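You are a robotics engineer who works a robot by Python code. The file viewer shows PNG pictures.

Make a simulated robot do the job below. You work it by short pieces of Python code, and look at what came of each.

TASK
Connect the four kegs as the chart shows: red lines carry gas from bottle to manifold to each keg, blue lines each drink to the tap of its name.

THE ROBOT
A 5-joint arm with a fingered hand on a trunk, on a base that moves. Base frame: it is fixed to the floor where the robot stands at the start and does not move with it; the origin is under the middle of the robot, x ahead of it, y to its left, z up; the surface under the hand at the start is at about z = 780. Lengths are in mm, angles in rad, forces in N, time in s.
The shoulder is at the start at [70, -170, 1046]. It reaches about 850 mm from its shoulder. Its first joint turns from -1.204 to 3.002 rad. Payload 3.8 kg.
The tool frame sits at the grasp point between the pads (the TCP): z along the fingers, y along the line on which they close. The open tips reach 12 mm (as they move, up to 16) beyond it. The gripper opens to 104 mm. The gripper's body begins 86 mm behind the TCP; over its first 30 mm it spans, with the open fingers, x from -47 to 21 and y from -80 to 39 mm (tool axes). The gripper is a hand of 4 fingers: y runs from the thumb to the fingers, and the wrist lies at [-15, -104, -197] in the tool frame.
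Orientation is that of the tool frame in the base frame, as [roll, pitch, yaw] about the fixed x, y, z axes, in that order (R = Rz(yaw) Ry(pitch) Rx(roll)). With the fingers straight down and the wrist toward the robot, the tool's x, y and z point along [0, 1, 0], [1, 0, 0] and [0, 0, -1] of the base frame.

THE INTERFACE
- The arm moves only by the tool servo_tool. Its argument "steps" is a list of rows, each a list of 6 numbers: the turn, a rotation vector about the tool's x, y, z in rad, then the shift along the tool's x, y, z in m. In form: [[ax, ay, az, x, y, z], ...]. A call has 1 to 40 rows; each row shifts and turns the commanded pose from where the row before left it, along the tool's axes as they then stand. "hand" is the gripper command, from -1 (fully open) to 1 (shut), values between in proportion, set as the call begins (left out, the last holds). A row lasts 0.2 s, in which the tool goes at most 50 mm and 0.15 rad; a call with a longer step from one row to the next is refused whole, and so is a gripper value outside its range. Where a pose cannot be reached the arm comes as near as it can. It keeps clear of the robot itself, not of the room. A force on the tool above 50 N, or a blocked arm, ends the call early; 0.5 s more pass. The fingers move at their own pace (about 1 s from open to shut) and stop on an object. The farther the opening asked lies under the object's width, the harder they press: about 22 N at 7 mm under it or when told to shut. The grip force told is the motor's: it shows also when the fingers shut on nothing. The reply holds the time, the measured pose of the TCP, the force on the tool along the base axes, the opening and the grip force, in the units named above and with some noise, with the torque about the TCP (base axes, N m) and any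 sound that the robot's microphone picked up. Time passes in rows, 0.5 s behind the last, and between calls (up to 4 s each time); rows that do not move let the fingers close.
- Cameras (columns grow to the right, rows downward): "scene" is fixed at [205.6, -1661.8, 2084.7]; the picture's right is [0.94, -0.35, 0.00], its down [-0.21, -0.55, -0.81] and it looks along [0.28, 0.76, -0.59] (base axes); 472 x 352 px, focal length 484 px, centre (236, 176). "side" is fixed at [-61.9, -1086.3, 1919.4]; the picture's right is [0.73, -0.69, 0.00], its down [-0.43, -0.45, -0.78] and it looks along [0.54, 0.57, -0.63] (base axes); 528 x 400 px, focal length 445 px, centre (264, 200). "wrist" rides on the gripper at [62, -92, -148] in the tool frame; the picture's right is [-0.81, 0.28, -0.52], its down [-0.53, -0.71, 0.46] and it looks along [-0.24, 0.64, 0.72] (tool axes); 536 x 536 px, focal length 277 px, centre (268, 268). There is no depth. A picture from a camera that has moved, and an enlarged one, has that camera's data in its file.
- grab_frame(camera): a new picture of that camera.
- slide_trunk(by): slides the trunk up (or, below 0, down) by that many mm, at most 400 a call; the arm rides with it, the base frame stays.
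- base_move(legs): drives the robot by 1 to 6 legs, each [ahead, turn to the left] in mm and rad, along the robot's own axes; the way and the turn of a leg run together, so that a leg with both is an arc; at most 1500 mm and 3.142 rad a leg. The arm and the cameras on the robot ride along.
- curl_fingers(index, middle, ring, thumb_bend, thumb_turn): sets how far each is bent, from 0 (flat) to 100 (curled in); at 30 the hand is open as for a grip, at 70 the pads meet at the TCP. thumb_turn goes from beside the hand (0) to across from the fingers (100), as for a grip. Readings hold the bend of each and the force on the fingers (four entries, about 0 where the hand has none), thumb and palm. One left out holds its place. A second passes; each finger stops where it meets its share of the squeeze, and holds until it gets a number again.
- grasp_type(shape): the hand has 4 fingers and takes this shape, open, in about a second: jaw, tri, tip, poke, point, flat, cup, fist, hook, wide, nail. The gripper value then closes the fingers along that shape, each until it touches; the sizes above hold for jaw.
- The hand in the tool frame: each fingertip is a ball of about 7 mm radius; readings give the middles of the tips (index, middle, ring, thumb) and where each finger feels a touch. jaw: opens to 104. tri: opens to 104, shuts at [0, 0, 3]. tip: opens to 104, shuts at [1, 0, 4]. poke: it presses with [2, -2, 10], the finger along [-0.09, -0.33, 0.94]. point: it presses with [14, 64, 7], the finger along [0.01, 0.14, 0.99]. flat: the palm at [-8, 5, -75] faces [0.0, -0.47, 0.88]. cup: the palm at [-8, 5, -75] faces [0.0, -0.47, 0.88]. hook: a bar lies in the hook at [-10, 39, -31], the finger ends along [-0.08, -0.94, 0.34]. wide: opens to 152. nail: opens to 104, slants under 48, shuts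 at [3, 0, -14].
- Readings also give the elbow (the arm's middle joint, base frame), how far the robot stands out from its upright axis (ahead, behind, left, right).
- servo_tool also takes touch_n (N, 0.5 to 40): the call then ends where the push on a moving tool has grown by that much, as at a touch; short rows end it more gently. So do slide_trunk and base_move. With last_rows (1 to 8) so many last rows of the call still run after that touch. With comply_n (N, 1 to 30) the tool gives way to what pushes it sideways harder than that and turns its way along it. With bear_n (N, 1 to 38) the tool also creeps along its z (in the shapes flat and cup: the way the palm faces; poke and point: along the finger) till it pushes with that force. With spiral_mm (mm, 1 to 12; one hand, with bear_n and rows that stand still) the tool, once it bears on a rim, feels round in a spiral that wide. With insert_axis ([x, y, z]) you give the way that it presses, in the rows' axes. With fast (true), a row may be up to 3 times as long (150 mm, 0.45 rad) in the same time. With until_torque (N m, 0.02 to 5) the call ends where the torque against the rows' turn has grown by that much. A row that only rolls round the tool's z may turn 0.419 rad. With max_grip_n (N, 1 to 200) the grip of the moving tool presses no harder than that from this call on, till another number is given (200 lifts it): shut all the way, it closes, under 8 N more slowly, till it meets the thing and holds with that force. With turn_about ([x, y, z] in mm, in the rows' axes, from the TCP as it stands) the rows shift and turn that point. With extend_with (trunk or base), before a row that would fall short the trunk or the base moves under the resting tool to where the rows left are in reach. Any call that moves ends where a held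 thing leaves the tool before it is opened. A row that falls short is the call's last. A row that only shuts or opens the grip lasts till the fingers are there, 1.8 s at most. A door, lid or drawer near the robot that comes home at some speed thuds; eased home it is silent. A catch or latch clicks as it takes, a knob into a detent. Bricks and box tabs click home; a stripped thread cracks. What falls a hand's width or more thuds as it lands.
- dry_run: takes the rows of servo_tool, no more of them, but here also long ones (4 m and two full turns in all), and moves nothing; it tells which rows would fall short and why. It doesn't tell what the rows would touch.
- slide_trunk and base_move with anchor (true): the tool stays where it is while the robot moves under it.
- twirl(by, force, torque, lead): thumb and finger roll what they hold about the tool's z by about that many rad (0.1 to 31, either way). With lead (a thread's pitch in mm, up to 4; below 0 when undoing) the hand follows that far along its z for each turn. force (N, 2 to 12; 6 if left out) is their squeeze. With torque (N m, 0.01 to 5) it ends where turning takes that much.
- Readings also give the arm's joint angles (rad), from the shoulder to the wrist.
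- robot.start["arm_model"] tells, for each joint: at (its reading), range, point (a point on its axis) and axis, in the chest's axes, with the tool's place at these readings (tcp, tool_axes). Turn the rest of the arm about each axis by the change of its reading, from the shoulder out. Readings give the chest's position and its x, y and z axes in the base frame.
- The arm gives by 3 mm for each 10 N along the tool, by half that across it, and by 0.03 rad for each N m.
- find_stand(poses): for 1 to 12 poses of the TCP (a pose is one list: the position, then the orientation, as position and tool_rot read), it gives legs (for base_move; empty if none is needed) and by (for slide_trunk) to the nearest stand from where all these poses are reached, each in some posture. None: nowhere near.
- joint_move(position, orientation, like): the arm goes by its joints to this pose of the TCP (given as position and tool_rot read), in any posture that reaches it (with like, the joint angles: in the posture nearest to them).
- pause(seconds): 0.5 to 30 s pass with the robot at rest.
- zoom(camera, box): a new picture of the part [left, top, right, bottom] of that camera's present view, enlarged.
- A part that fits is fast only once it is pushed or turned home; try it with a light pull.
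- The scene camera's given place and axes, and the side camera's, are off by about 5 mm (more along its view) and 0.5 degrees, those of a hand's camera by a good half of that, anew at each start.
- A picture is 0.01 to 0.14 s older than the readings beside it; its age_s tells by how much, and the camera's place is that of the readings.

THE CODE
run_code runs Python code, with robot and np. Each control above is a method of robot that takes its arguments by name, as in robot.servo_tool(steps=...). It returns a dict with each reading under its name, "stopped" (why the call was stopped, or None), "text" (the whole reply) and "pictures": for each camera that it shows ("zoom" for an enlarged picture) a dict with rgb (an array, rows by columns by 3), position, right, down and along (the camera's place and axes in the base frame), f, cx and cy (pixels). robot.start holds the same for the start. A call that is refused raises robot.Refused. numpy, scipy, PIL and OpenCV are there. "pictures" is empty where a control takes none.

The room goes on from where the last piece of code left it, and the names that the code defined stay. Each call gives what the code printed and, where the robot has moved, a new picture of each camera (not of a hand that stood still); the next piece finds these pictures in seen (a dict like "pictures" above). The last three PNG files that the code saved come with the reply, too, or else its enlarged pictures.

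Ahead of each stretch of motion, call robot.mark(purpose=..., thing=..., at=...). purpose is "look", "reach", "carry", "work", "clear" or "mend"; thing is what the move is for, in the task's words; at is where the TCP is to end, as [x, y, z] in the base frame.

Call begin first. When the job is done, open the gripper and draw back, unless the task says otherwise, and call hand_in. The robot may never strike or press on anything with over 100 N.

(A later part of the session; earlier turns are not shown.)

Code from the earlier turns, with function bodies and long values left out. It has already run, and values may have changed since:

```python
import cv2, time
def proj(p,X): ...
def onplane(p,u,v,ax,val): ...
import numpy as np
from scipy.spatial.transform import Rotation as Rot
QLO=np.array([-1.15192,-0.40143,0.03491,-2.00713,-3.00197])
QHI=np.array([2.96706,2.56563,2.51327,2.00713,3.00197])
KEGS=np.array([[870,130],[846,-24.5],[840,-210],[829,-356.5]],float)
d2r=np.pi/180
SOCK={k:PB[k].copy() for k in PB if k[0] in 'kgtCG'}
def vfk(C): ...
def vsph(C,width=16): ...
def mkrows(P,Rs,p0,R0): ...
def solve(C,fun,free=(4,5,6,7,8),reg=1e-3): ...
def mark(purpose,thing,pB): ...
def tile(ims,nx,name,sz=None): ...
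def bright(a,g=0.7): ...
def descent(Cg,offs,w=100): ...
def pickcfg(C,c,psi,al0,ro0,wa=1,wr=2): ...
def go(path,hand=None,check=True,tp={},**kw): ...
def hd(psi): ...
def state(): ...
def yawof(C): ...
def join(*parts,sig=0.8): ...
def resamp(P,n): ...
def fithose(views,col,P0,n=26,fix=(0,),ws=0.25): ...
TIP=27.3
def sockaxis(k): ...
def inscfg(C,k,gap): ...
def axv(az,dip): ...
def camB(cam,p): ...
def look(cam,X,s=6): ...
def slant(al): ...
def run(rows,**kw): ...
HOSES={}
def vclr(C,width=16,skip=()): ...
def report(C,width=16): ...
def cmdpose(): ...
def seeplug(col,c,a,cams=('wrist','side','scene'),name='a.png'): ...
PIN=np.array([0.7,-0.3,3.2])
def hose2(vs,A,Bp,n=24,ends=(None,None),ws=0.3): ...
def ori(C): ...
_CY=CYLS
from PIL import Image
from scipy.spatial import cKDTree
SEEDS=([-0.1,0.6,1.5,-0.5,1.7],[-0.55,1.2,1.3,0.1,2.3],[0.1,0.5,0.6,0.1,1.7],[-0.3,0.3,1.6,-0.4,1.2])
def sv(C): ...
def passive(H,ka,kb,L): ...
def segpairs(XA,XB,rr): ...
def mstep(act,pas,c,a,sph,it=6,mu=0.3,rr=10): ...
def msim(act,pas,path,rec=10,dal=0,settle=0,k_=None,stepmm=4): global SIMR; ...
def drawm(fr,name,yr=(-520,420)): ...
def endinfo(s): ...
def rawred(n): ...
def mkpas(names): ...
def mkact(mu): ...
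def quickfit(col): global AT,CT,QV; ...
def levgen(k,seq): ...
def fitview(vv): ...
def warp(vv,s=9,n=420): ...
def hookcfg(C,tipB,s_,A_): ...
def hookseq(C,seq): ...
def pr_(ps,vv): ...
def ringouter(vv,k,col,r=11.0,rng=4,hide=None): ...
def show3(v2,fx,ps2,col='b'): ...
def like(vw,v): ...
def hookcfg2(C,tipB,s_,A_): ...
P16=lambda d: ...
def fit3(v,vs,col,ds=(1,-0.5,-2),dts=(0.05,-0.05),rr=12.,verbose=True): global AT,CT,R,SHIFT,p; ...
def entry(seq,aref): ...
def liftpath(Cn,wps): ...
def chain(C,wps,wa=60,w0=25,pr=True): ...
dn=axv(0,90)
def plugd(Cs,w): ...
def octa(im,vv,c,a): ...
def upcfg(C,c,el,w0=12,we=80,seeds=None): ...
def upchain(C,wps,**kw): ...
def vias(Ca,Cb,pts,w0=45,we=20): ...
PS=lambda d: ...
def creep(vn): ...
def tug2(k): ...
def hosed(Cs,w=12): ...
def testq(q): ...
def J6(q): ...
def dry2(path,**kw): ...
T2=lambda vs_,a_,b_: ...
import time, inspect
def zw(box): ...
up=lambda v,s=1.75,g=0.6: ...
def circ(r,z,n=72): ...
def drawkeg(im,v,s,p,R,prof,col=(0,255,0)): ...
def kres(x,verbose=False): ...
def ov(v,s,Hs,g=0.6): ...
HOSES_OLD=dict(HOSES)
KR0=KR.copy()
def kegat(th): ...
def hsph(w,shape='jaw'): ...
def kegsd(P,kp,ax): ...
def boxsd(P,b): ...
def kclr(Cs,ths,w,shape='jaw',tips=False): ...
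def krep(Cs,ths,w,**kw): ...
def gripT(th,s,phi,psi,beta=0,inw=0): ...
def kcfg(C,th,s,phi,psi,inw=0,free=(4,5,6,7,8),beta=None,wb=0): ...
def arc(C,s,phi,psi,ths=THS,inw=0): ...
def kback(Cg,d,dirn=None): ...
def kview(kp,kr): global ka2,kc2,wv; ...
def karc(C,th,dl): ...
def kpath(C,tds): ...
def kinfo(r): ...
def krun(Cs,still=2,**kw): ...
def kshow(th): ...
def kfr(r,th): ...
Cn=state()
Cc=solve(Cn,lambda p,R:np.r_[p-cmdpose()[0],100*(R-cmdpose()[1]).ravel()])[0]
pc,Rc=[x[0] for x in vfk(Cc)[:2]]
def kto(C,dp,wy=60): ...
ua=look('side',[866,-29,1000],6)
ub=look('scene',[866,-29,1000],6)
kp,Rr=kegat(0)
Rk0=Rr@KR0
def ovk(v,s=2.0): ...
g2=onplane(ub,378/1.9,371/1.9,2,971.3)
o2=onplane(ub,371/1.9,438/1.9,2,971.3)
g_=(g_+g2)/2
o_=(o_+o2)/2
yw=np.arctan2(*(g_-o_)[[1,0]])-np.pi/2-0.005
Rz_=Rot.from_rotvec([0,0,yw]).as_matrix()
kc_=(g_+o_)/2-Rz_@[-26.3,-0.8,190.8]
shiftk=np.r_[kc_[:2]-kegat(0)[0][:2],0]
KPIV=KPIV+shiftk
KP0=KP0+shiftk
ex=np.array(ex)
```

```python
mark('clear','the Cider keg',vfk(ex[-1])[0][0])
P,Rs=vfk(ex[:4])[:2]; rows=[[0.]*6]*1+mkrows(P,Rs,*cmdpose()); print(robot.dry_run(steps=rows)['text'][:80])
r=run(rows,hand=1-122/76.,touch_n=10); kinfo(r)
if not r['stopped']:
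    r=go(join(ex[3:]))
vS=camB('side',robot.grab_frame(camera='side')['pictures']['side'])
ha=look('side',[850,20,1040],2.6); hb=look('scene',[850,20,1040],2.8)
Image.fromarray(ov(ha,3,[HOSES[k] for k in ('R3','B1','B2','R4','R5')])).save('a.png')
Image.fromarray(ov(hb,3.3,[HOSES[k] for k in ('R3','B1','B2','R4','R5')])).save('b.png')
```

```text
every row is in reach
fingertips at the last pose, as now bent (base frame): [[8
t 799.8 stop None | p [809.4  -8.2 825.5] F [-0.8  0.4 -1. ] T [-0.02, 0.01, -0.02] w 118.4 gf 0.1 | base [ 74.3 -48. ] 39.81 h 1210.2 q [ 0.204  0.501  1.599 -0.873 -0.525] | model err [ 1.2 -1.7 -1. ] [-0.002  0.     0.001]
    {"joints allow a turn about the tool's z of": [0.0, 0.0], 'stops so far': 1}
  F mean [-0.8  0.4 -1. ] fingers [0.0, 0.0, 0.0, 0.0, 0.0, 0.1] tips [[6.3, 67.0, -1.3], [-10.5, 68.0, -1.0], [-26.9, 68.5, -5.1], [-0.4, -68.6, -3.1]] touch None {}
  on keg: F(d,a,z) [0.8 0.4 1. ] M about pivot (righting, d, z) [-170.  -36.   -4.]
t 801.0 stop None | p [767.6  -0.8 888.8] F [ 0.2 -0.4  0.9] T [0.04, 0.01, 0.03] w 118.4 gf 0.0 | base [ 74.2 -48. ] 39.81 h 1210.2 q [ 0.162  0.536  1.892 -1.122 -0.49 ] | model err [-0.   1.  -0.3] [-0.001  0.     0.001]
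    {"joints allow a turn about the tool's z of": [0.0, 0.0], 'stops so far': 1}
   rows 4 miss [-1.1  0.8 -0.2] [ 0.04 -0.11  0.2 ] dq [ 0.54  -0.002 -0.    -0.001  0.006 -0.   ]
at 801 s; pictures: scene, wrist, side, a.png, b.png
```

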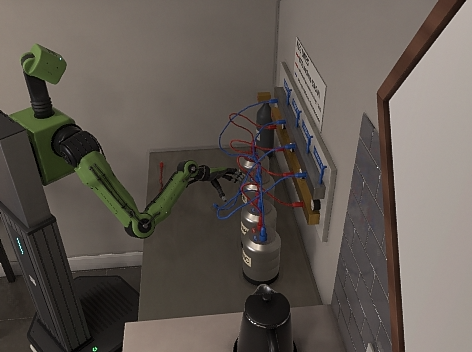

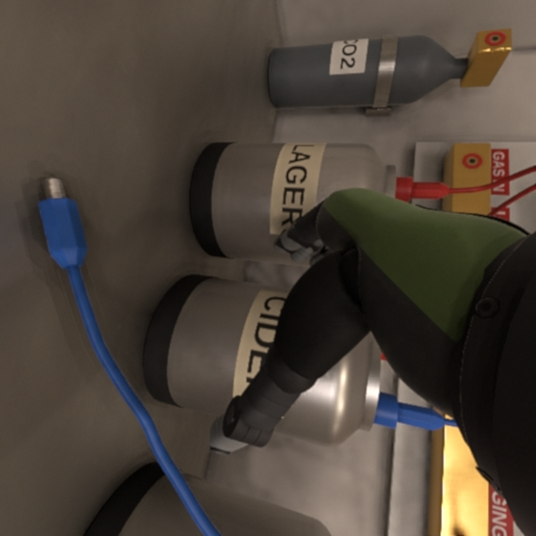

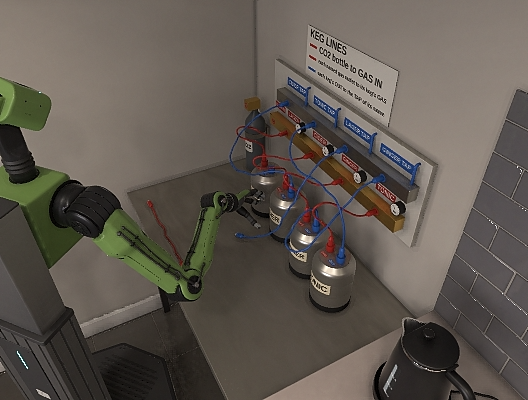

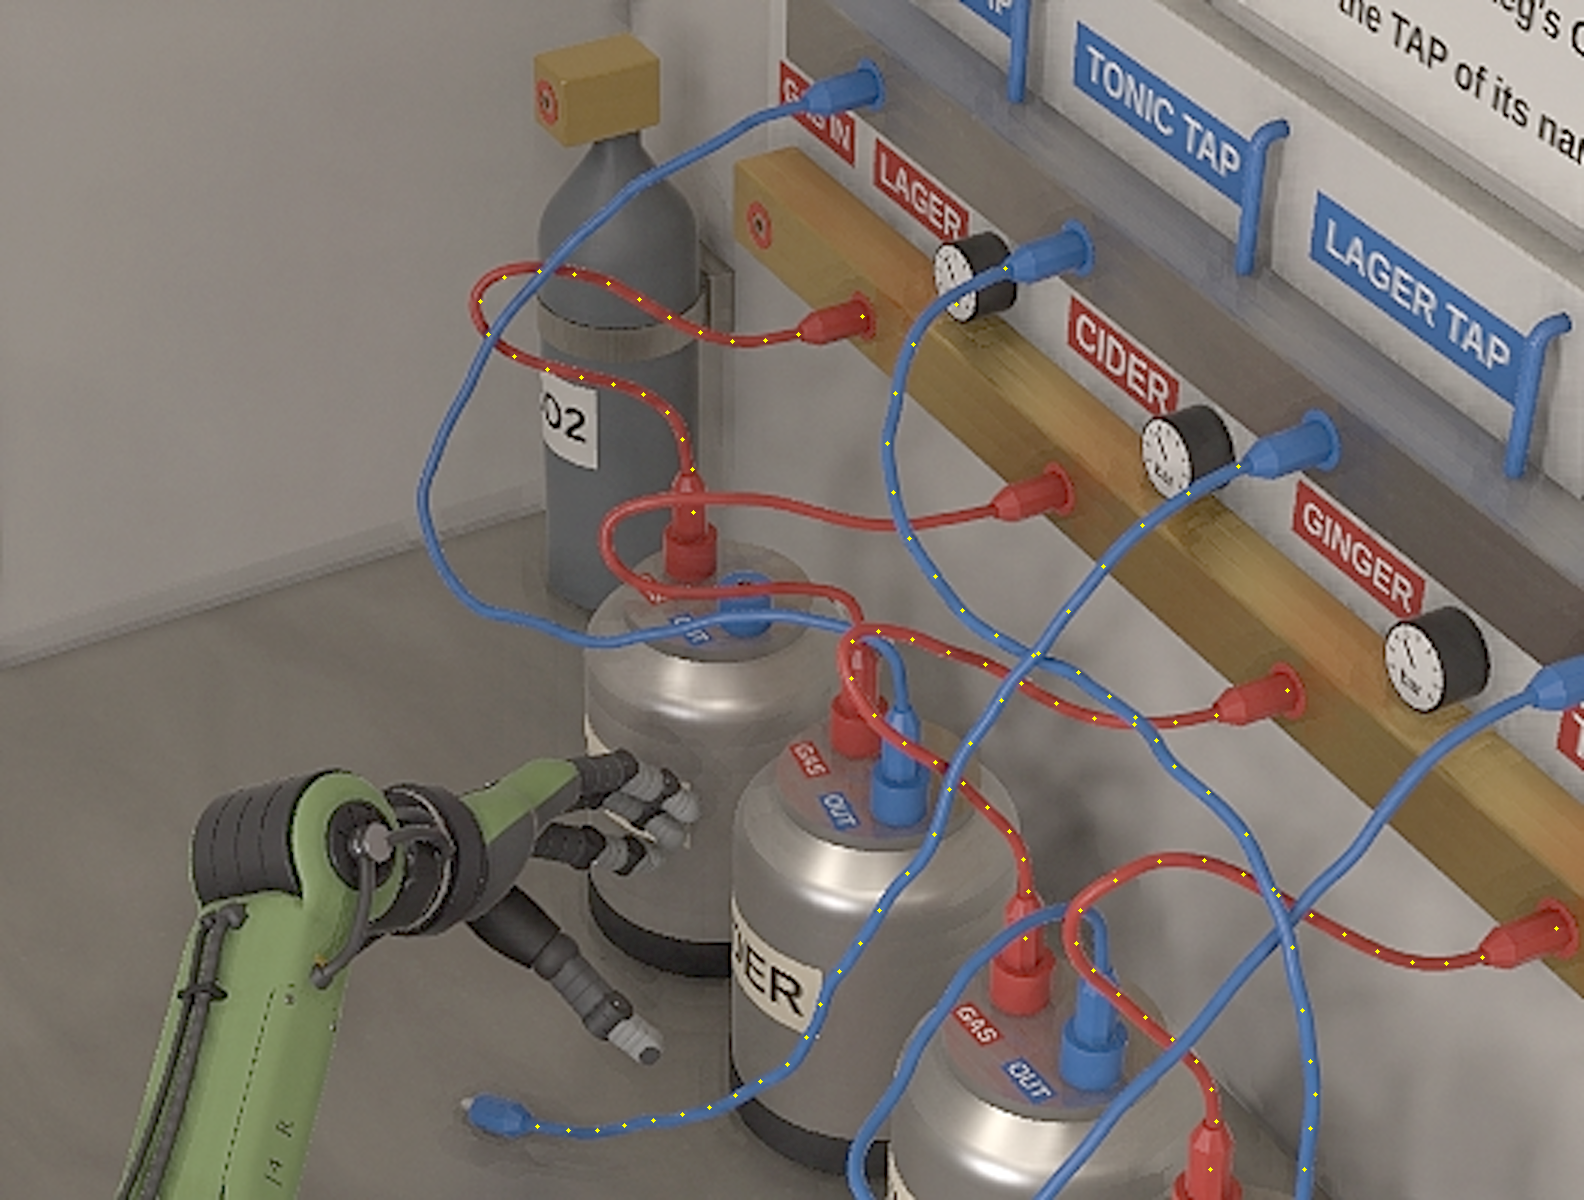

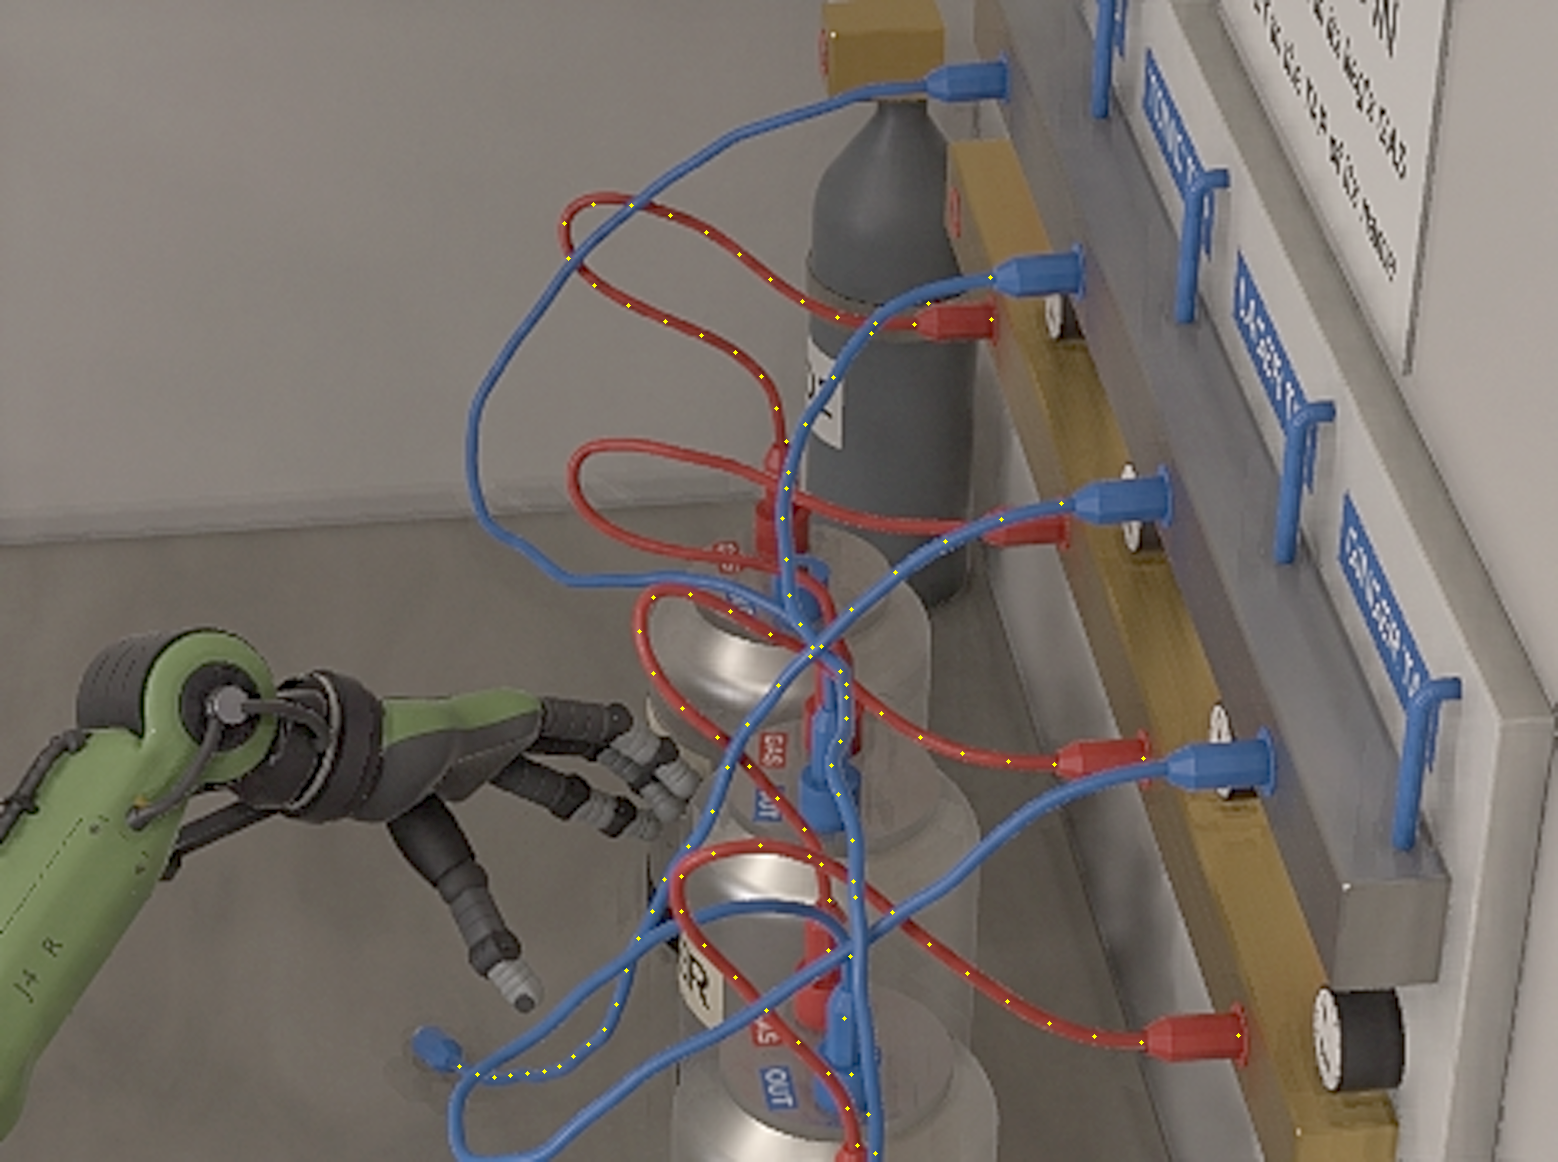

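```python
KEGS[1]=kc_[:2]; print(_CY()[2:4].round(1)); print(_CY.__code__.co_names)
SOCK['kCg']=np.r_[(kc_+Rz_@[0,26,0])[:2],991.5]; SOCK['kCo']=np.r_[(kc_+Rz_@[0,-26,0])[:2],991.5]; print(SOCK['kCg'],SOCK['kCo'])
R2n=hose2([ha,hb],np.array([(998,510),(900,525),(830,515),(740,498),(670,498),(615,515),(605,545),(630,580),(680,592),(760,590),(820,591),(850,602),(860,635)])/3.,np.array([(988,527),(900,525),(830,505),(740,470),(670,450),(610,443),(575,470),(590,515),(650,548),(730,562),(800,578),(830,610),(835,660)])/3.3,n=22)
B4n=hose2([ha,hb],np.array([(808,102),(750,120),(640,183),(550,262),(490,335),(440,440),(422,510),(440,565),(480,608),(540,625),(590,643),(660,633),(750,615),(840,625),(885,650),(903,705)])/3.,np.array([(930,85),(860,95),(740,135),(640,200),(575,262),(500,365),(473,420),(472,480),(490,525),(530,552),(570,580),(660,578),(730,587),(790,612),(820,660),(828,710)])/3.3,n=26)
HOSES['R2']=fithose([ha,hb],'r',np.vstack([SOCK['gC']-[35,0,0],R2n[1:-1],SOCK['kCg']+[0,0,35]]),n=22,fix=(0,-1)); HOSES['B4']=fithose([ha,hb],'b',np.vstack([SOCK['tC']-[35,0,0],B4n[1:-1],SOCK['kCo']+[0,0,35]]),n=26,fix=(0,-1))
for k in ('R2','B4'): print(k,HOSES[k][::2].round().tolist(),np.linalg.norm(np.diff(HOSES[k],axis=0),axis=1).sum()); print('  old',HOSES_OLD[k][::2].round().tolist())
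tile([ov(ha,1.75,[HOSES['R2'],HOSES['B4']]),ov(hb,1.95,[HOSES['R2'],HOSES['B4']])],2,'a.png')
def pz(cam,k,s=14):
    c=SOCK[k]-sockaxis(k)*12; v=look(cam,c,s); return cv2.resize(bright(v['rgb']),(462,350),interpolation=cv2.INTER_CUBIC)
tile([pz(cm,k) for cm in ('side','scene') for k in ('gC','tC','kCg','kCo')]+[pz(cm,k) for cm in ('side','scene') for k in ('gL','tT','kGg','kTo')],4,'b.png')
```

```text
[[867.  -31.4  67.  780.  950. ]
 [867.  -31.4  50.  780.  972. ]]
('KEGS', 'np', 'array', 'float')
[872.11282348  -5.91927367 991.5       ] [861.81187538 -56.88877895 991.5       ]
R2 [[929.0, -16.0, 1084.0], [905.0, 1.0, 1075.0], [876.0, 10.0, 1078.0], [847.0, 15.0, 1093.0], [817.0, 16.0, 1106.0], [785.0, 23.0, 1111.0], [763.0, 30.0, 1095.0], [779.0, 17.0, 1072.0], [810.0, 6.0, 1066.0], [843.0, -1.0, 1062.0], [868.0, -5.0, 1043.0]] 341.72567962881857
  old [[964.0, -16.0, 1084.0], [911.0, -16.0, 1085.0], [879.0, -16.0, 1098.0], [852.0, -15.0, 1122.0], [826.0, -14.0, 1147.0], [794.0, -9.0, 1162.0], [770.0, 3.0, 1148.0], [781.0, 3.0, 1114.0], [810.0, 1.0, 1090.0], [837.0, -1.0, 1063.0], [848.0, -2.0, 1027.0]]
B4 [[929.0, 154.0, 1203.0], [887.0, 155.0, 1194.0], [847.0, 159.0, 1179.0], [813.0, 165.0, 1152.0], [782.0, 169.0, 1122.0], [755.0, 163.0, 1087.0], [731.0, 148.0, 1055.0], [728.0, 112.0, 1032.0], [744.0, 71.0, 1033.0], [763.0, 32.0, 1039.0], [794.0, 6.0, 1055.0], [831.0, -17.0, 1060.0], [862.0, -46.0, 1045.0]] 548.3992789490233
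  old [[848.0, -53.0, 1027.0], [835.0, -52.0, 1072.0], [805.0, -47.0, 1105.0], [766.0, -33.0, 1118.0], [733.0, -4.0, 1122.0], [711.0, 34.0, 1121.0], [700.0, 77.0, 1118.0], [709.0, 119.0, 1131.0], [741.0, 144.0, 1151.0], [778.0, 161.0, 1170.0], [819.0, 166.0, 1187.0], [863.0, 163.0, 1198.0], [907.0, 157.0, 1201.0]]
at 801 s; pictures: a.png, b.png
```

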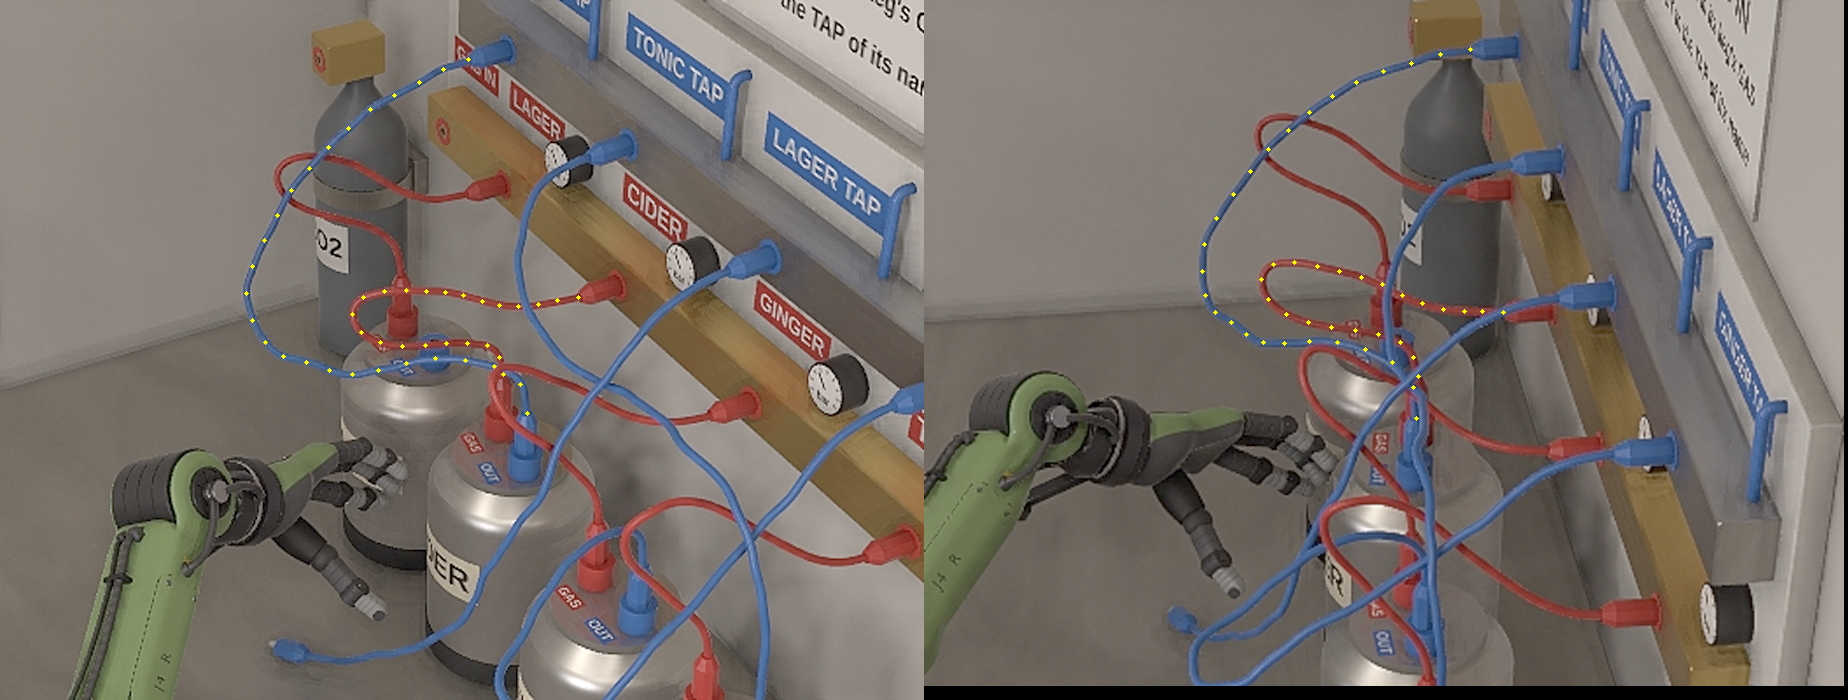

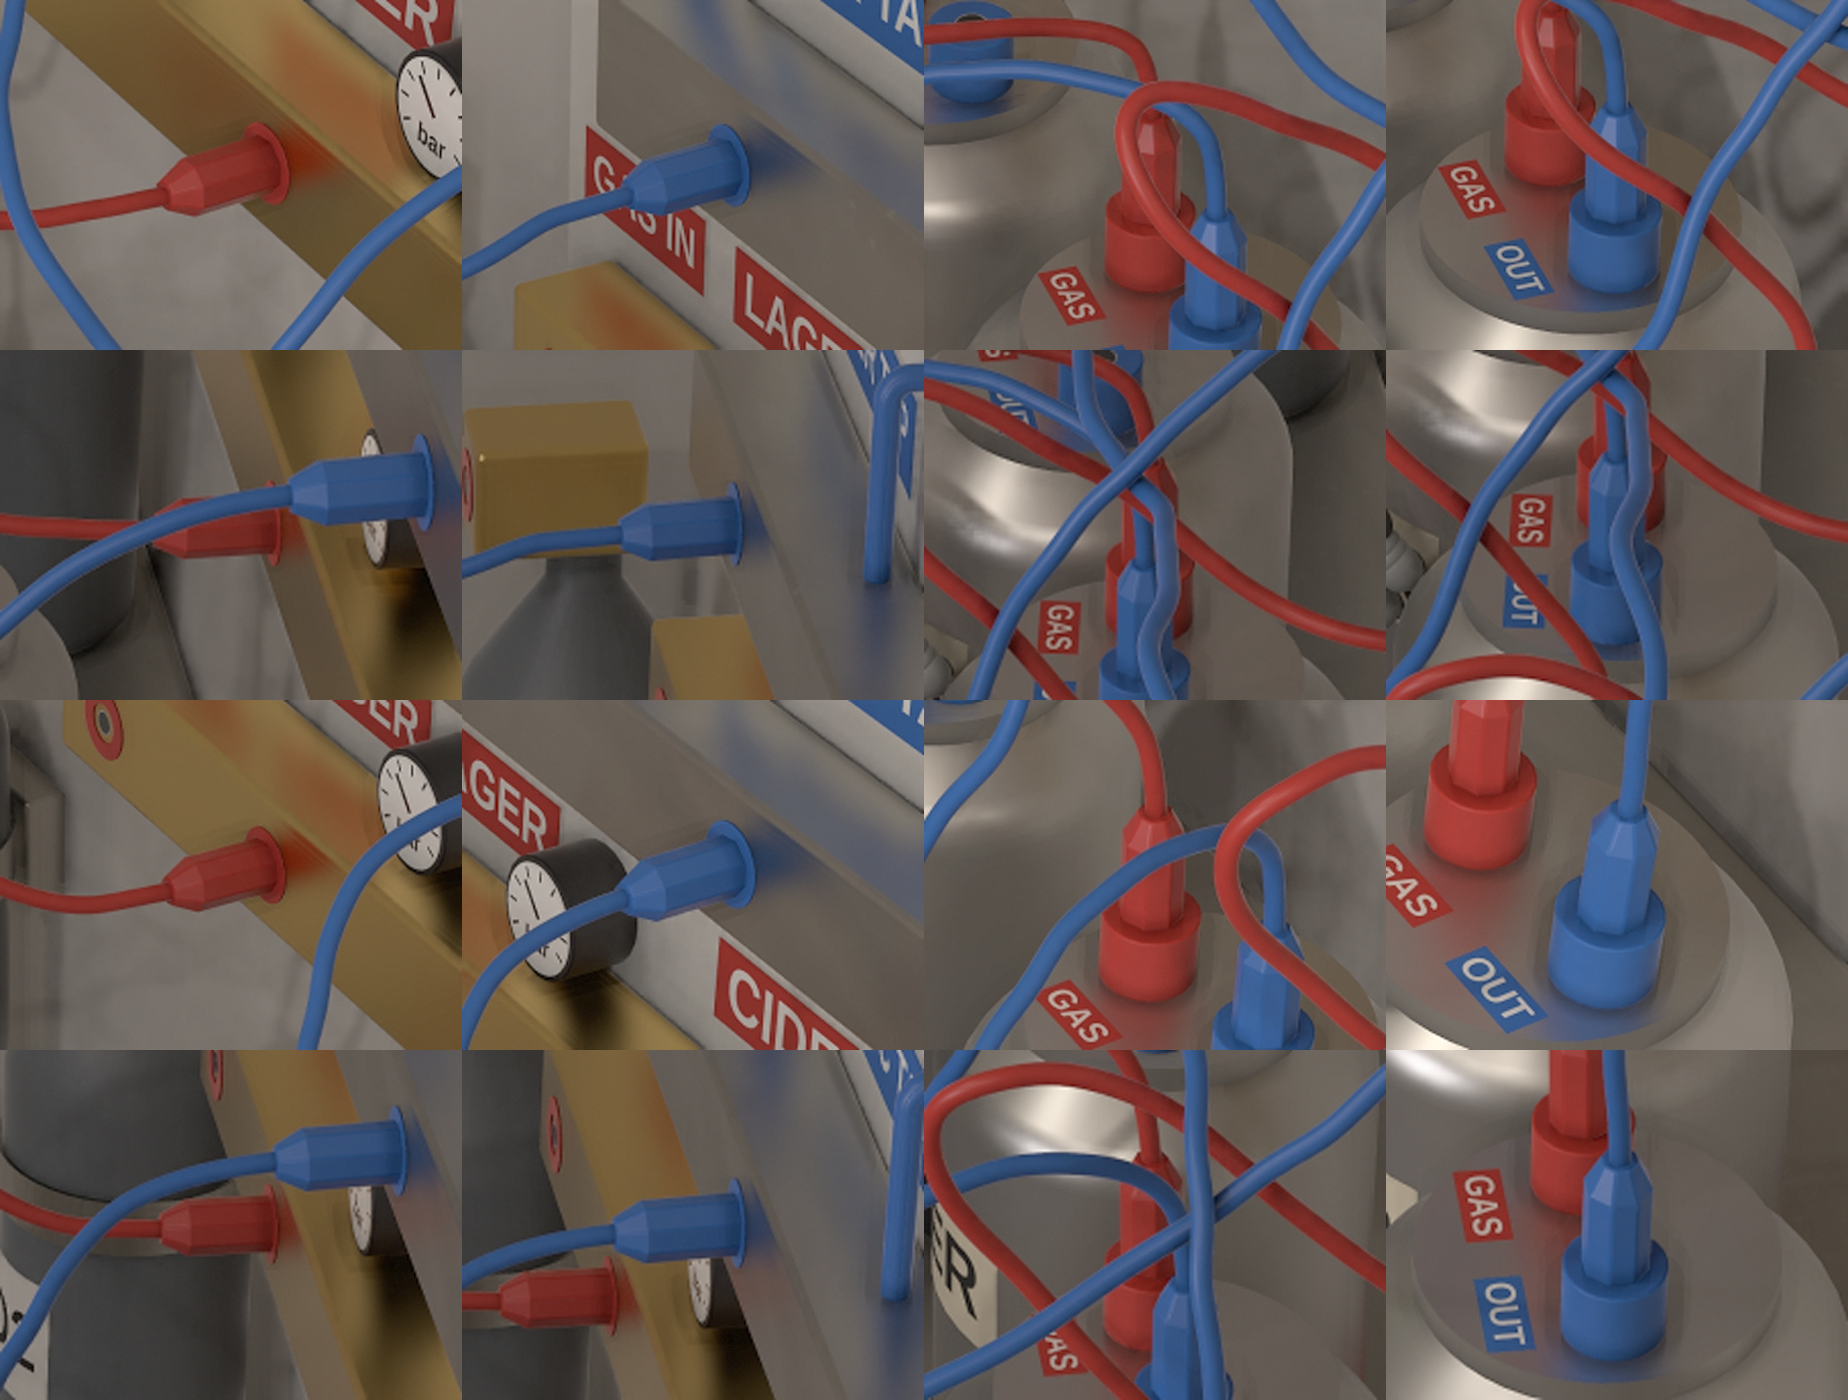

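```python
print(SEEDS)
cP,aP=seeplug('b',[697,20.4,795.7],axv(109,19),name='a.png')
```

```text
([-0.1, 0.6, 1.5, -0.5, 1.7], [-0.55, 1.2, 1.3, 0.1, 2.3], [0.1, 0.5, 0.6, 0.1, 1.7], [-0.3, 0.3, 1.6, -0.4, 1.2])
plug at [697.6  24.2 793. ] axis [-0.246  0.89  -0.385] heading 105.4 dip 22.6 mask fit [696.3  22.5 795. ]
at 801 s; pictures: a.png
```

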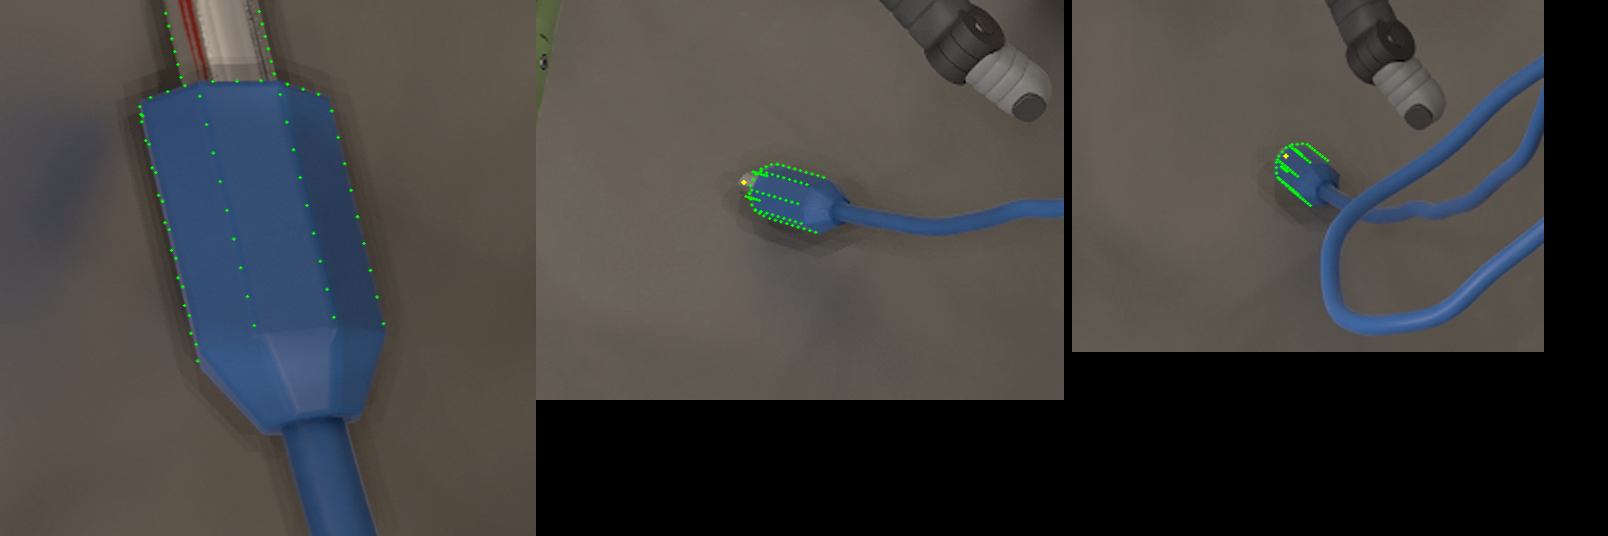

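```python
Cn=state(); print(Cn.round(2))
SD2=[[-0.79,2.16,1.92,-0.27,2.67],[-0.1,0.6,1.5,-0.5,1.7],[-0.55,1.2,1.3,0.1,2.3],[0.1,0.5,0.6,0.1,1.7],[-0.3,0.3,1.6,-0.4,1.2],[0.2,0.6,1.9,-1.1,0.5]]
def picks(st,psih,al0,back=4.5,dz=0.0):
    c=cP-back*aP+[0,0,dz]; out=[]
    for s in SD2:
        C,al,ro,e,ey=pickcfg(np.r_[st,s],c,psih*d2r,al0,0,wa=1,wr=2)
        if e>0.3 or abs(ey)>0.5 or (C[4:]<QLO+0.1).any() or (C[4:]>QHI-0.1).any() or C[6]<0.25: continue
        if not any(np.abs(C-o[0]).max()<0.05 for o in out): out.append((C,al,ro))
    return out
hB2=HOSES.pop('B2')
for hh in (1090,1150,1210,1270,1330,1400):
    for C,al,ro in picks(np.r_[Cn[:3],hh],105.4,20):
        print(hh,C[4:].round(2),'al %.0f ro %.0f'%(al,ro),report(C,28).replace('@0',''))
AT=slant(40); CT=PIN+4.5*AT
SD3=([-0.4,1.0,1.2,0.3,0.0],[-0.3,1.0,1.4,-0.4,0.],[-0.4,2.1,1.3,0.4,0.9],[-0.5,1.7,1.4,0.2,0.5],[-0.8,2.35,1.55,-0.3,1.45],[0.2,0.6,1.6,-0.9,-0.4])
def posts(st,k='kLo'):
    o=[]
    for sd_ in SD3:
        C,e=inscfg(np.r_[st,sd_],k,-14); C2,e2=inscfg(C,k,22)
        if e+e2<0.1 and (C2[4:]>QLO+0.12).all() and (C[4:]<QHI-0.12).all() and (C[4:]>QLO+0.12).all() and (C2[4:]<QHI-0.12).all() and C[6]>0.3 and not any(np.abs(C-x[0]).max()<0.05 for x in o): o.append((C,C2))
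    return o
for hh in (1150,1210,1270,1330,1400,1470):
    for C,C2 in posts(np.r_[Cn[:3],hh]):
        print('post',hh,C[4:].round(2),'yaw %.0f>%.0f'%(yawof(C2),yawof(C)),report(np.array([C,C2]),12),hosed(np.array([C,C2])))
```

```text
[  74.64  -48.09    0.69 1209.75    0.16    0.54    1.89   -1.12   -0.49]
1090 [-0.81  2.19  1.94 -0.34  2.75] al 22 ro -0 fing 7 hand 48 arm 141 body 259 self 243 cam 90 hose 136 jlim 0.25
1090 [ 0.37  0.44  2.   -1.79  0.32] al -12 ro -3 fing 6 hand 72 arm -15 body 259 self 168 cam 90 hose 115 jlim 0.21
1150 [-1.04  2.42  1.88 -0.46  2.89] al 11 ro 1 fing 6 hand 50 arm 151 body 303 self 228 cam 90 hose 122 jlim 0.11
1150 [ 0.25  0.43  1.93 -1.59  0.39] al -10 ro -3 fing 6 hand 71 arm 29 body 303 self 164 cam 90 hose 117 jlim 0.42
1210 [ 0.16  0.41  1.82 -1.38  0.45] al -7 ro -4 fing 6 hand 69 arm 81 body 351 self 160 cam 90 hose 120 jlim 0.63
1270 [ 0.11  0.39  1.67 -1.16  0.48] al -5 ro -4 fing 6 hand 67 arm 137 body 392 self 156 cam 90 hose 122 jlim 0.79
1330 [ 0.1   0.35  1.47 -0.94  0.49] al -2 ro -4 fing 6 hand 65 arm 163 body 392 self 151 cam 90 hose 123 jlim 0.75
1400 [ 0.15  0.31  1.16 -0.68  0.48] al 0 ro -3 fing 6 hand 63 arm 164 body 392 self 145 cam 90 hose 123 jlim 0.71
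post 1150 [ 0.89  0.34  1.46 -1.36 -0.85] yaw -28>-28 fing 30@0 hand 76@0 arm 145@0 body 303@0 self 177@0 cam 63@1 hose -11@1 jlim 0.59  R5 -11(s1) R2 23(s42) B4 17(s39) plug -5
post 1210 [ 0.77  0.34  1.44 -1.23 -0.82] yaw -27>-27 fing 30@0 hand 76@0 arm 175@0 body 351@0 self 171@0 cam 70@1 hose -10@1 jlim 0.70  R5 -11(s1) R2 22(s42) B4 18(s39) plug -4
post 1270 [ 0.68  0.33  1.39 -1.08 -0.8 ] yaw -27>-26 fing 30@0 hand 76@0 arm 184@0 body 392@0 self 165@0 cam 77@1 hose -10@1 jlim 0.74  R5 -11(s2) R2 20(s42) B4 18(s39) plug -4
post 1330 [ 0.61  0.32  1.29 -0.91 -0.79] yaw -26>-25 fing 30@0 hand 76@0 arm 184@0 body 392@0 self 160@0 cam 85@1 hose -10@1 jlim 0.72  R5 -11(s2) R2 17(s42) B4 19(s39) plug -3
post 1400 [ 0.57  0.3   1.11 -0.69 -0.81] yaw -24>-23 fing 30@0 hand 76@0 arm 184@0 body 392@0 self 156@0 cam 90@0 hose -9@1 jlim 0.70  R5 -10(s1) R2 14(s42) B4 20(s39) plug -3
post 1470 [ 0.59  0.28  0.82 -0.42 -0.84] yaw -22>-22 fing 30@0 hand 76@0 arm 182@0 body 392@0 self 153@0 cam 90@0 hose -9@1 jlim 0.68  R5 -9(s3) R2 11(s42) B4 21(s39) plug -2
at 801 s; pictures: none, as the robot has not moved
```

```python
def pclr(Cs,w=14):
    o=vsph(np.atleast_2d(Cs),w); P=np.concatenate([o[2],o[5][:,4:]],1); r_=np.r_[o[3],o[6][4:]]; out={}
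    for n_ in ('R5','R2','B4','B1'):
        out[n_]=(cKDTree(resamp(HOSES[n_],80)).query(P.reshape(-1,3))[0].reshape(len(P),-1)-r_-3).min()
    S_=SOCK['kLg']+np.c_[np.zeros((8,2)),np.linspace(4,40,8)]; out['plug']=(np.linalg.norm(o[2][:,:,None]-S_[None,None],axis=-1)-o[3][None,:,None]-np.r_[[8.2]*6,6,4]).min()
    return out
# clearance as a function of hand attitude only
L14=(vsph(Cn,14)[2][0]-vsph(Cn,14)[0][0])@vsph(Cn,14)[1][0]; r14=vsph(Cn,14)[3]
def attclr(al,yaw,gaps=(-14,22)):
    at=slant(al); ct=PIN+4.5*at; f=hd(yaw*d2r); y=np.array([-f[1],f[0],0]); z=f*np.cos(al*d2r)+dn*np.sin(al*d2r); R=np.c_[np.cross(y,z),y,z]; o={}
    P=np.array([SOCK['kLo']+[0,0,g+TIP]-R@ct+L14@R.T for g in gaps])
    for n_ in ('R5','R2','B4'): o[n_]=(cKDTree(resamp(HOSES[n_],80)).query(P.reshape(-1,3))[0].reshape(len(P),-1)-r14-3).min()
    S_=SOCK['kLg']+np.c_[np.zeros((8,2)),np.linspace(4,40,8)]; o['plug']=(np.linalg.norm(P[:,:,None]-S_[None,None],axis=-1)-r14[None,:,None]-np.r_[[8.2]*6,6,4]).min()
    return o
print('R5/R2/B4/plug')
for al in (15,25,35,45,55,65):
    print(al,' '.join('%3d:%3.0f/%3.0f/%3.0f/%3.0f '%(yw,*attclr(al,yw).values()) for yw in (-30,-20,-10,0,10,20,35)))
print(HOSES['R5'][::2].round().tolist())
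```

```text
R5/R2/B4/plug
15 -30:-12/ 51/-18/ -6  -20: -8/ 28/-11/  1  -10:  5/  5/-12/  8    0: 16/-16/-15/ 12   10: 20/-30/-20/ 17   20: 25/-22/-28/ 22   35: 31/-22/-33/ 26 
25 -30:-15/ 42/  4/ -6  -20: -8/ 20/ 10/ -0  -10:  5/ -2/  8/  7    0: 12/-24/  4/ 11   10: 20/-36/ -3/ 16   20: 24/-35/-11/ 21   35: 31/-26/-20/ 26 
35 -30:-16/ 31/ 15/ -6  -20: -9/ 10/ 20/ -1  -10: -1/-12/ 23/  6    0:  7/-32/ 19/ 11   10: 14/-38/ 11/ 15   20: 23/-28/  5/ 20   35: 31/-26/  1/ 26 
45 -30:-10/ 24/ 17/ -6  -20: -7/  5/ 23/ -1  -10: -4/-12/ 26/  5    0:  2/-24/ 30/ 10   10: 10/-31/ 26/ 14   20: 18/-29/ 21/ 19   35: 25/-27/ 20/ 26 
55 -30:-11/ 19/ 20/ -5  -20: -4/  6/ 24/ -0  -10: -2/ -4/ 27/  4    0:  1/-11/ 31/ 10   10:  7/-13/ 34/ 13   20: 14/-11/ 38/ 17   35: 19/ -7/ 40/ 25 
65 -30: -5/ 18/ 25/ -1  -20: -7/ 11/ 27/  1  -10: -1/  6/ 29/  4    0:  2/  4/ 32/  9   10:  6/  4/ 35/ 12   20: 11/  7/ 36/ 16   35: 14/ 12/ 39/ 23 
[[964.0, 154.0, 1084.0], [912.0, 154.0, 1085.0], [879.0, 158.0, 1096.0], [851.0, 165.0, 1118.0], [821.0, 170.0, 1136.0], [787.0, 173.0, 1143.0], [776.0, 168.0, 1120.0], [801.0, 161.0, 1098.0], [834.0, 158.0, 1082.0], [861.0, 156.0, 1060.0], [872.0, 153.0, 1026.0]]
at 801 s; pictures: none, as the robot has not moved
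```

```python
AT=slant(40); CT=PIN+4.5*AT; t0=time.time()
def posts1(st,sd_,k='kLo'):
    C,e=inscfg(np.r_[st,sd_],k,-14)
    if e>0.05: return None
    C2,e2=inscfg(C,k,22); Q=np.array([C[4:],C2[4:]])
    if e2<0.05 and (Q>QLO+0.1).all() and (Q<QHI-0.1).all() and C[6]>0.3: return C,C2
hs=(1100,1160,1220,1300,1400)
for xy in ((75,-48),(75,-140),(110,-230),(30,-48)):
    print(xy,hs)
    for th in (25,40,50,60,75,90):
        s='%4d '%th
        for hh in hs:
            o=[posts1(np.r_[xy,th*d2r,hh],sd) for sd in ([0.4,0.5,1.3,-0.8,-0.5],[-0.8,2.35,1.55,-0.3,1.45])]
            s+=' | '+' '.join('%13s'%('%.0f q2=%.1f s%.0f'%(yawof(x[0]),x[0][5],vclr(x[0],12)['self'].min()) if x else '.') for x in o)
        print(s)
print(time.time()-t0)
```

```text
(75, -48) (1100, 1160, 1220, 1300, 1400)
  25  | -20 q2=0.0 s151             . | -20 q2=0.0 s142             . | -20 q2=0.0 s135             . | -20 q2=0.0 s129             . | -20 q2=0.0 s126             .
  40  | -28 q2=0.3 s184             . | -28 q2=0.3 s177             . | -27 q2=0.3 s170             . | -26 q2=0.3 s163             . | -23 q2=0.3 s156             .
  50  | -35 q2=0.6 s208 8 q2=2.2 s240 | -35 q2=0.6 s202 -4 q2=2.2 s237 | -34 q2=0.6 s197 -14 q2=2.4 s231 | -31 q2=0.6 s190             . | -26 q2=0.5 s181             .
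  60  | -45 q2=0.8 s231 43 q2=1.9 s260 | -46 q2=0.9 s226 39 q2=1.8 s264 | -44 q2=0.8 s222 31 q2=1.7 s268 | -39 q2=0.8 s217             . | -29 q2=0.8 s208             .
  75  | -69 q2=1.2 s259             . | -72 q2=1.2 s254 -72 q2=1.2 s254 | -73 q2=1.1 s248 -73 q2=1.1 s248 | -68 q2=1.1 s241             . |             .             .
  90  | -96 q2=1.4 s275 -96 q2=1.4 s275 | -100 q2=1.3 s269 -100 q2=1.3 s269 | -101 q2=1.3 s263 -101 q2=1.3 s263 | -98 q2=1.2 s253             . |             .             .
(75, -140) (1100, 1160, 1220, 1300, 1400)
  25  | -13 q2=-0.1 s148             . | -12 q2=-0.1 s138             . | -13 q2=-0.1 s131             . | -13 q2=-0.1 s126             . |             .             .
  40  | -18 q2=0.2 s174             . | -18 q2=0.2 s166             . | -18 q2=0.2 s159             . | -17 q2=0.2 s152             . | -16 q2=0.2 s148             .
  50  | -24 q2=0.4 s195             . | -24 q2=0.4 s188             . | -23 q2=0.4 s182             . | -21 q2=0.4 s175             . | -18 q2=0.4 s168             .
  60  | -31 q2=0.7 s218 21 q2=2.1 s248 | -32 q2=0.7 s212 8 q2=2.1 s248 | -31 q2=0.7 s207 -7 q2=2.2 s241 | -27 q2=0.7 s200             . | -22 q2=0.6 s191             .
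  75  | -49 q2=1.1 s248 53 q2=1.8 s265 | -51 q2=1.0 s244 52 q2=1.7 s269 | -50 q2=1.0 s239 48 q2=1.6 s273 | -45 q2=1.0 s233             . | -30 q2=0.9 s227             .
  90  | -75 q2=1.3 s269 -75 q2=1.3 s269 | -79 q2=1.3 s264 -79 q2=1.3 s264 | -80 q2=1.2 s258 -80 q2=1.2 s258 | -77 q2=1.1 s249             . |             .             .
(110, -230) (1100, 1160, 1220, 1300, 1400)
  25  | -5 q2=-0.2 s139             . | -4 q2=-0.2 s130             . | -4 q2=-0.2 s123             . | -5 q2=-0.2 s121             . |             .             .
  40  | -8 q2=0.1 s160             . | -8 q2=0.1 s152             . | -8 q2=0.1 s145             . | -8 q2=0.1 s138             . | -8 q2=0.1 s137             .
  50  | -13 q2=0.3 s180             . | -13 q2=0.3 s173             . | -13 q2=0.3 s166             . | -12 q2=0.3 s159             . | -10 q2=0.2 s154             .
  60  | -19 q2=0.5 s203 8 q2=2.4 s223 | -20 q2=0.5 s196 2 q2=2.4 s221 | -19 q2=0.5 s190             . | -16 q2=0.5 s183             . | -13 q2=0.5 s175             .
  75  | -34 q2=0.9 s236 52 q2=1.9 s261 | -35 q2=0.9 s231 49 q2=1.8 s265 | -33 q2=0.9 s227 41 q2=1.7 s269 | -29 q2=0.9 s221             . | -18 q2=0.8 s212             .
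  90  | -57 q2=1.2 s261             . | -60 q2=1.2 s256 -60 q2=1.2 s256 | -61 q2=1.1 s251 -61 q2=1.1 s251 | -57 q2=1.1 s243             . |             . -40 q2=1.0 s236
(30, -48) (1100, 1160, 1220, 1300, 1400)
  25  | -22 q2=0.0 s165             . | -22 q2=0.0 s156             . | -22 q2=0.0 s150             . | -22 q2=0.0 s145             . |             .             .
  40  | -28 q2=0.4 s192             . | -28 q2=0.4 s184             . | -28 q2=0.4 s178             . | -27 q2=0.3 s171             . | -25 q2=0.3 s166             .
  50  | -35 q2=0.6 s212 -4 q2=2.3 s231 | -35 q2=0.6 s206 -11 q2=2.4 s230 | -34 q2=0.6 s200 -17 q2=2.4 s228 | -32 q2=0.6 s193             . | -28 q2=0.5 s185             .
  60  | -44 q2=0.8 s233 26 q2=1.9 s258 | -44 q2=0.8 s228 20 q2=1.9 s262 | -44 q2=0.8 s223 -0 q2=1.9 s262 | -40 q2=0.8 s216             . | -32 q2=0.7 s207             .
  75  | -64 q2=1.2 s259             . | -66 q2=1.2 s254 41 q2=1.7 s272 | -67 q2=1.1 s249 39 q2=1.6 s275 | -63 q2=1.1 s242 -63 q2=1.1 s242 | -47 q2=1.0 s234 -11 q2=1.3 s260
  90  | -86 q2=1.4 s274 -86 q2=1.4 s274 | -89 q2=1.4 s270             . | -89 q2=1.3 s264             . | -86 q2=1.2 s255             . |             .             .
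13.181832313537598
at 801 s; pictures: none, as the robot has not moved
```

```python
c_pick=cP-4.5*aP
for th in (40,43,46,49,52,55):
    for hh in (1060,1100,1140,1180,1220):
        st=np.r_[Cn[:2],th*d2r,hh]; s='%d %d'%(th,hh)
        C,al,ro,e,ey=pickcfg(np.r_[st,-0.8,2.2,1.93,-0.3,2.7],c_pick,105.4*d2r,20,0,wa=1,wr=2)
        ok=e<0.3 and (C[4:]>QLO+0.1).all() and (C[4:]<QHI-0.1).all()
        if ok:
            sl=al+22.6; AT=slant(sl); CT=PIN+4.5*AT; s+=' pick %s al %.0f ro %.0f sv %.2f'%(C[4:].round(2),al,ro,sv(C))
            x=posts1(st,[-0.8,2.35,1.55,-0.3,1.45])
            if x: s+=' | post %s yaw %.0f>%.0f sv %.2f'%(x[0][4:].round(2),yawof(x[1]),yawof(x[0]),sv(x[0]))
        print(s)
```

```text
40 1060 pick [-0.66  1.97  1.95 -0.26  2.63] al 32 ro -3 sv 0.35
40 1100 pick [-0.85  2.22  1.93 -0.36  2.77] al 20 ro -0 sv 0.35
40 1140 pick [-1.    2.38  1.89 -0.44  2.86] al 13 ro 1 sv 0.39
40 1180
40 1220
43 1060
43 1100 pick [-0.74  1.91  1.94 -0.33  2.56] al 28 ro -2 sv 0.32
43 1140 pick [-0.95  2.2   1.9  -0.43  2.75] al 16 ro 1 sv 0.34
43 1180
43 1220
46 1060
46 1100 pick [-0.7   1.79  2.12 -0.78  2.27] al 15 ro -15 sv 0.17 | post [-0.62  2.41  1.55 -0.13  1.33] yaw -0>-4 sv 0.37
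46 1140 pick [-0.85  1.94  1.91 -0.4   2.58] al 22 ro -1 sv 0.30 | post [-0.72  2.43  1.49 -0.08  1.47] yaw -4>-8 sv 0.36
46 1180
46 1220
49 1060
49 1100 pick [-0.7   1.72  2.19 -1.02  2.14] al 6 ro -20 sv 0.09 | post [-0.55  2.25  1.66 -0.32  1.09] yaw 5>-3 sv 0.36
49 1140 pick [-0.77  1.74  2.04 -0.71  2.29] al 15 ro -11 sv 0.18 | post [-0.64  2.28  1.59 -0.22  1.23] yaw 3>-4 sv 0.37
49 1180 pick [-1.    2.02  1.87 -0.47  2.65] al 15 ro 1 sv 0.29 | post [-0.77  2.34  1.6  -0.37  1.37] yaw -5>-10 sv 0.38
49 1220
52 1060 pick [-0.48  1.47  2.32 -1.38  1.71] al -5 ro -28 sv 0.04
52 1100 pick [-0.67  1.63  2.23 -1.2   2.  ] al -0 ro -23 sv 0.03 | post [-0.45  2.06  1.73 -0.43  0.83] yaw 22>-2 sv 0.29
52 1140 pick [-0.78  1.69  2.11 -0.97  2.17] al 6 ro -16 sv 0.10 | post [-0.57  2.13  1.7  -0.44  1.  ] yaw 13>-5 sv 0.31
52 1180 pick [-0.84  1.69  1.91 -0.54  2.35] al 18 ro -4 sv 0.22 | post [-0.65  2.15  1.57 -0.18  1.16] yaw 8>-3 sv 0.35
52 1220
55 1060
55 1100 pick [-0.58  1.46  2.25 -1.37  1.77] al -7 ro -24 sv 0.05
55 1140 pick [-0.76  1.61  2.15 -1.15  2.05] al -1 ro -19 sv 0.03
55 1180 pick [-0.86  1.66  2.01 -0.86  2.23] al 7 ro -11 sv 0.11 | post [-0.6   2.02  1.71 -0.52  0.95] yaw 28>-7 sv 0.26
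55 1220 pick [-0.72  1.35  1.74 -0.3   2.14] al 27 ro -3 sv 0.30 | post [-0.69  2.05  1.42  0.08  1.15] yaw 13>1 sv 0.36
at 801 s; pictures: none, as the robot has not moved
```

```python
HOSES['B2']=hB2; Cn=state(); stP=np.r_[Cn[:2],47.5*d2r,1160]
Cp,al,ro,e,ey=pickcfg(np.r_[stP,-0.9,2.0,1.9,-0.4,2.6],c_pick,105.4*d2r,20,0); print(Cp[4:].round(2),al,ro)
hov=descent(Cp,[np.array([0,0,z]) for z in (15,32,70,120,170)]); 
for C in hov: print(C[4:].round(2),ori(C),'sv %.2f'%sv(C),report(C,28).replace('@0',''),testq(C[4:])[:60])
print(report(Cn,104)); print(krep(Cn,0,104,shape='tip',tips=True),'|',krep(Cn,0,10,tips=True),'|',krep(Cn,0,60,tips=True))
```

```text
[-0.92  1.98  1.89 -0.43  2.61] 18.242677142586853 0.5566710696577646
[-0.83  1.85  1.95 -0.5   2.47] psi 105 al 20 ro -4 sv 0.26 fing 20 hand 53 arm 153 body 312 self 265 cam 90 hose 10 jlim 0.33 legs: [] by: 0.0
[-0.76  1.77  2.04 -0.68  2.37] psi 103 al 19 ro -10 sv 0.19 fing 35 hand 64 arm 157 body 312 self 268 cam 90 hose 26 jlim 0.40 legs: [] by: 0.0
[-0.66  1.71  2.19 -0.98  2.27] psi 98 al 16 ro -19 sv 0.11 fing 70 hand 82 arm 175 body 312 self 270 cam 90 hose 53 jlim 0.32 legs: [] by: 0.0
[-0.53  1.64  2.31 -1.23  2.15] psi 94 al 14 ro -27 sv 0.04 fing 78 hand 107 arm 202 body 312 self 267 cam 90 hose 65 jlim 0.20 legs: [] by: 0.0
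[-0.38  1.55  2.4  -1.4   1.99] psi 91 al 14 ro -33 sv 0.01 fing 89 hand 141 arm 229 body 312 self 248 cam 90 hose 41 jlim 0.11 legs: [] by: 0.0
fing 31@0 hand 69@0 arm 94@0 body 350@0 self 177@0 cam 89@0 hose 26@0 jlim 0.62
room 94@0/s57 lager 36@0/s6 ginger 115@0/s28 cider 33@0/s6 B2 25@0/s28 R3 192@0/s28 B1 216@0/s42 self 177@0/s0 | room 94@0/s6 lager 54@0/s17 ginger 141@0/s28 cider 9@0/s20 B2 59@0/s26 R3 194@0/s58 B1 216@0/s42 self 177@0/s0 | room 94@0/s6 lager 47@0/s17 ginger 127@0/s28 cider 9@0/s20 B2 42@0/s28 R3 194@0/s58 B1 216@0/s42 self 177@0/s0
at 801 s; pictures: scene, wrist, side
```

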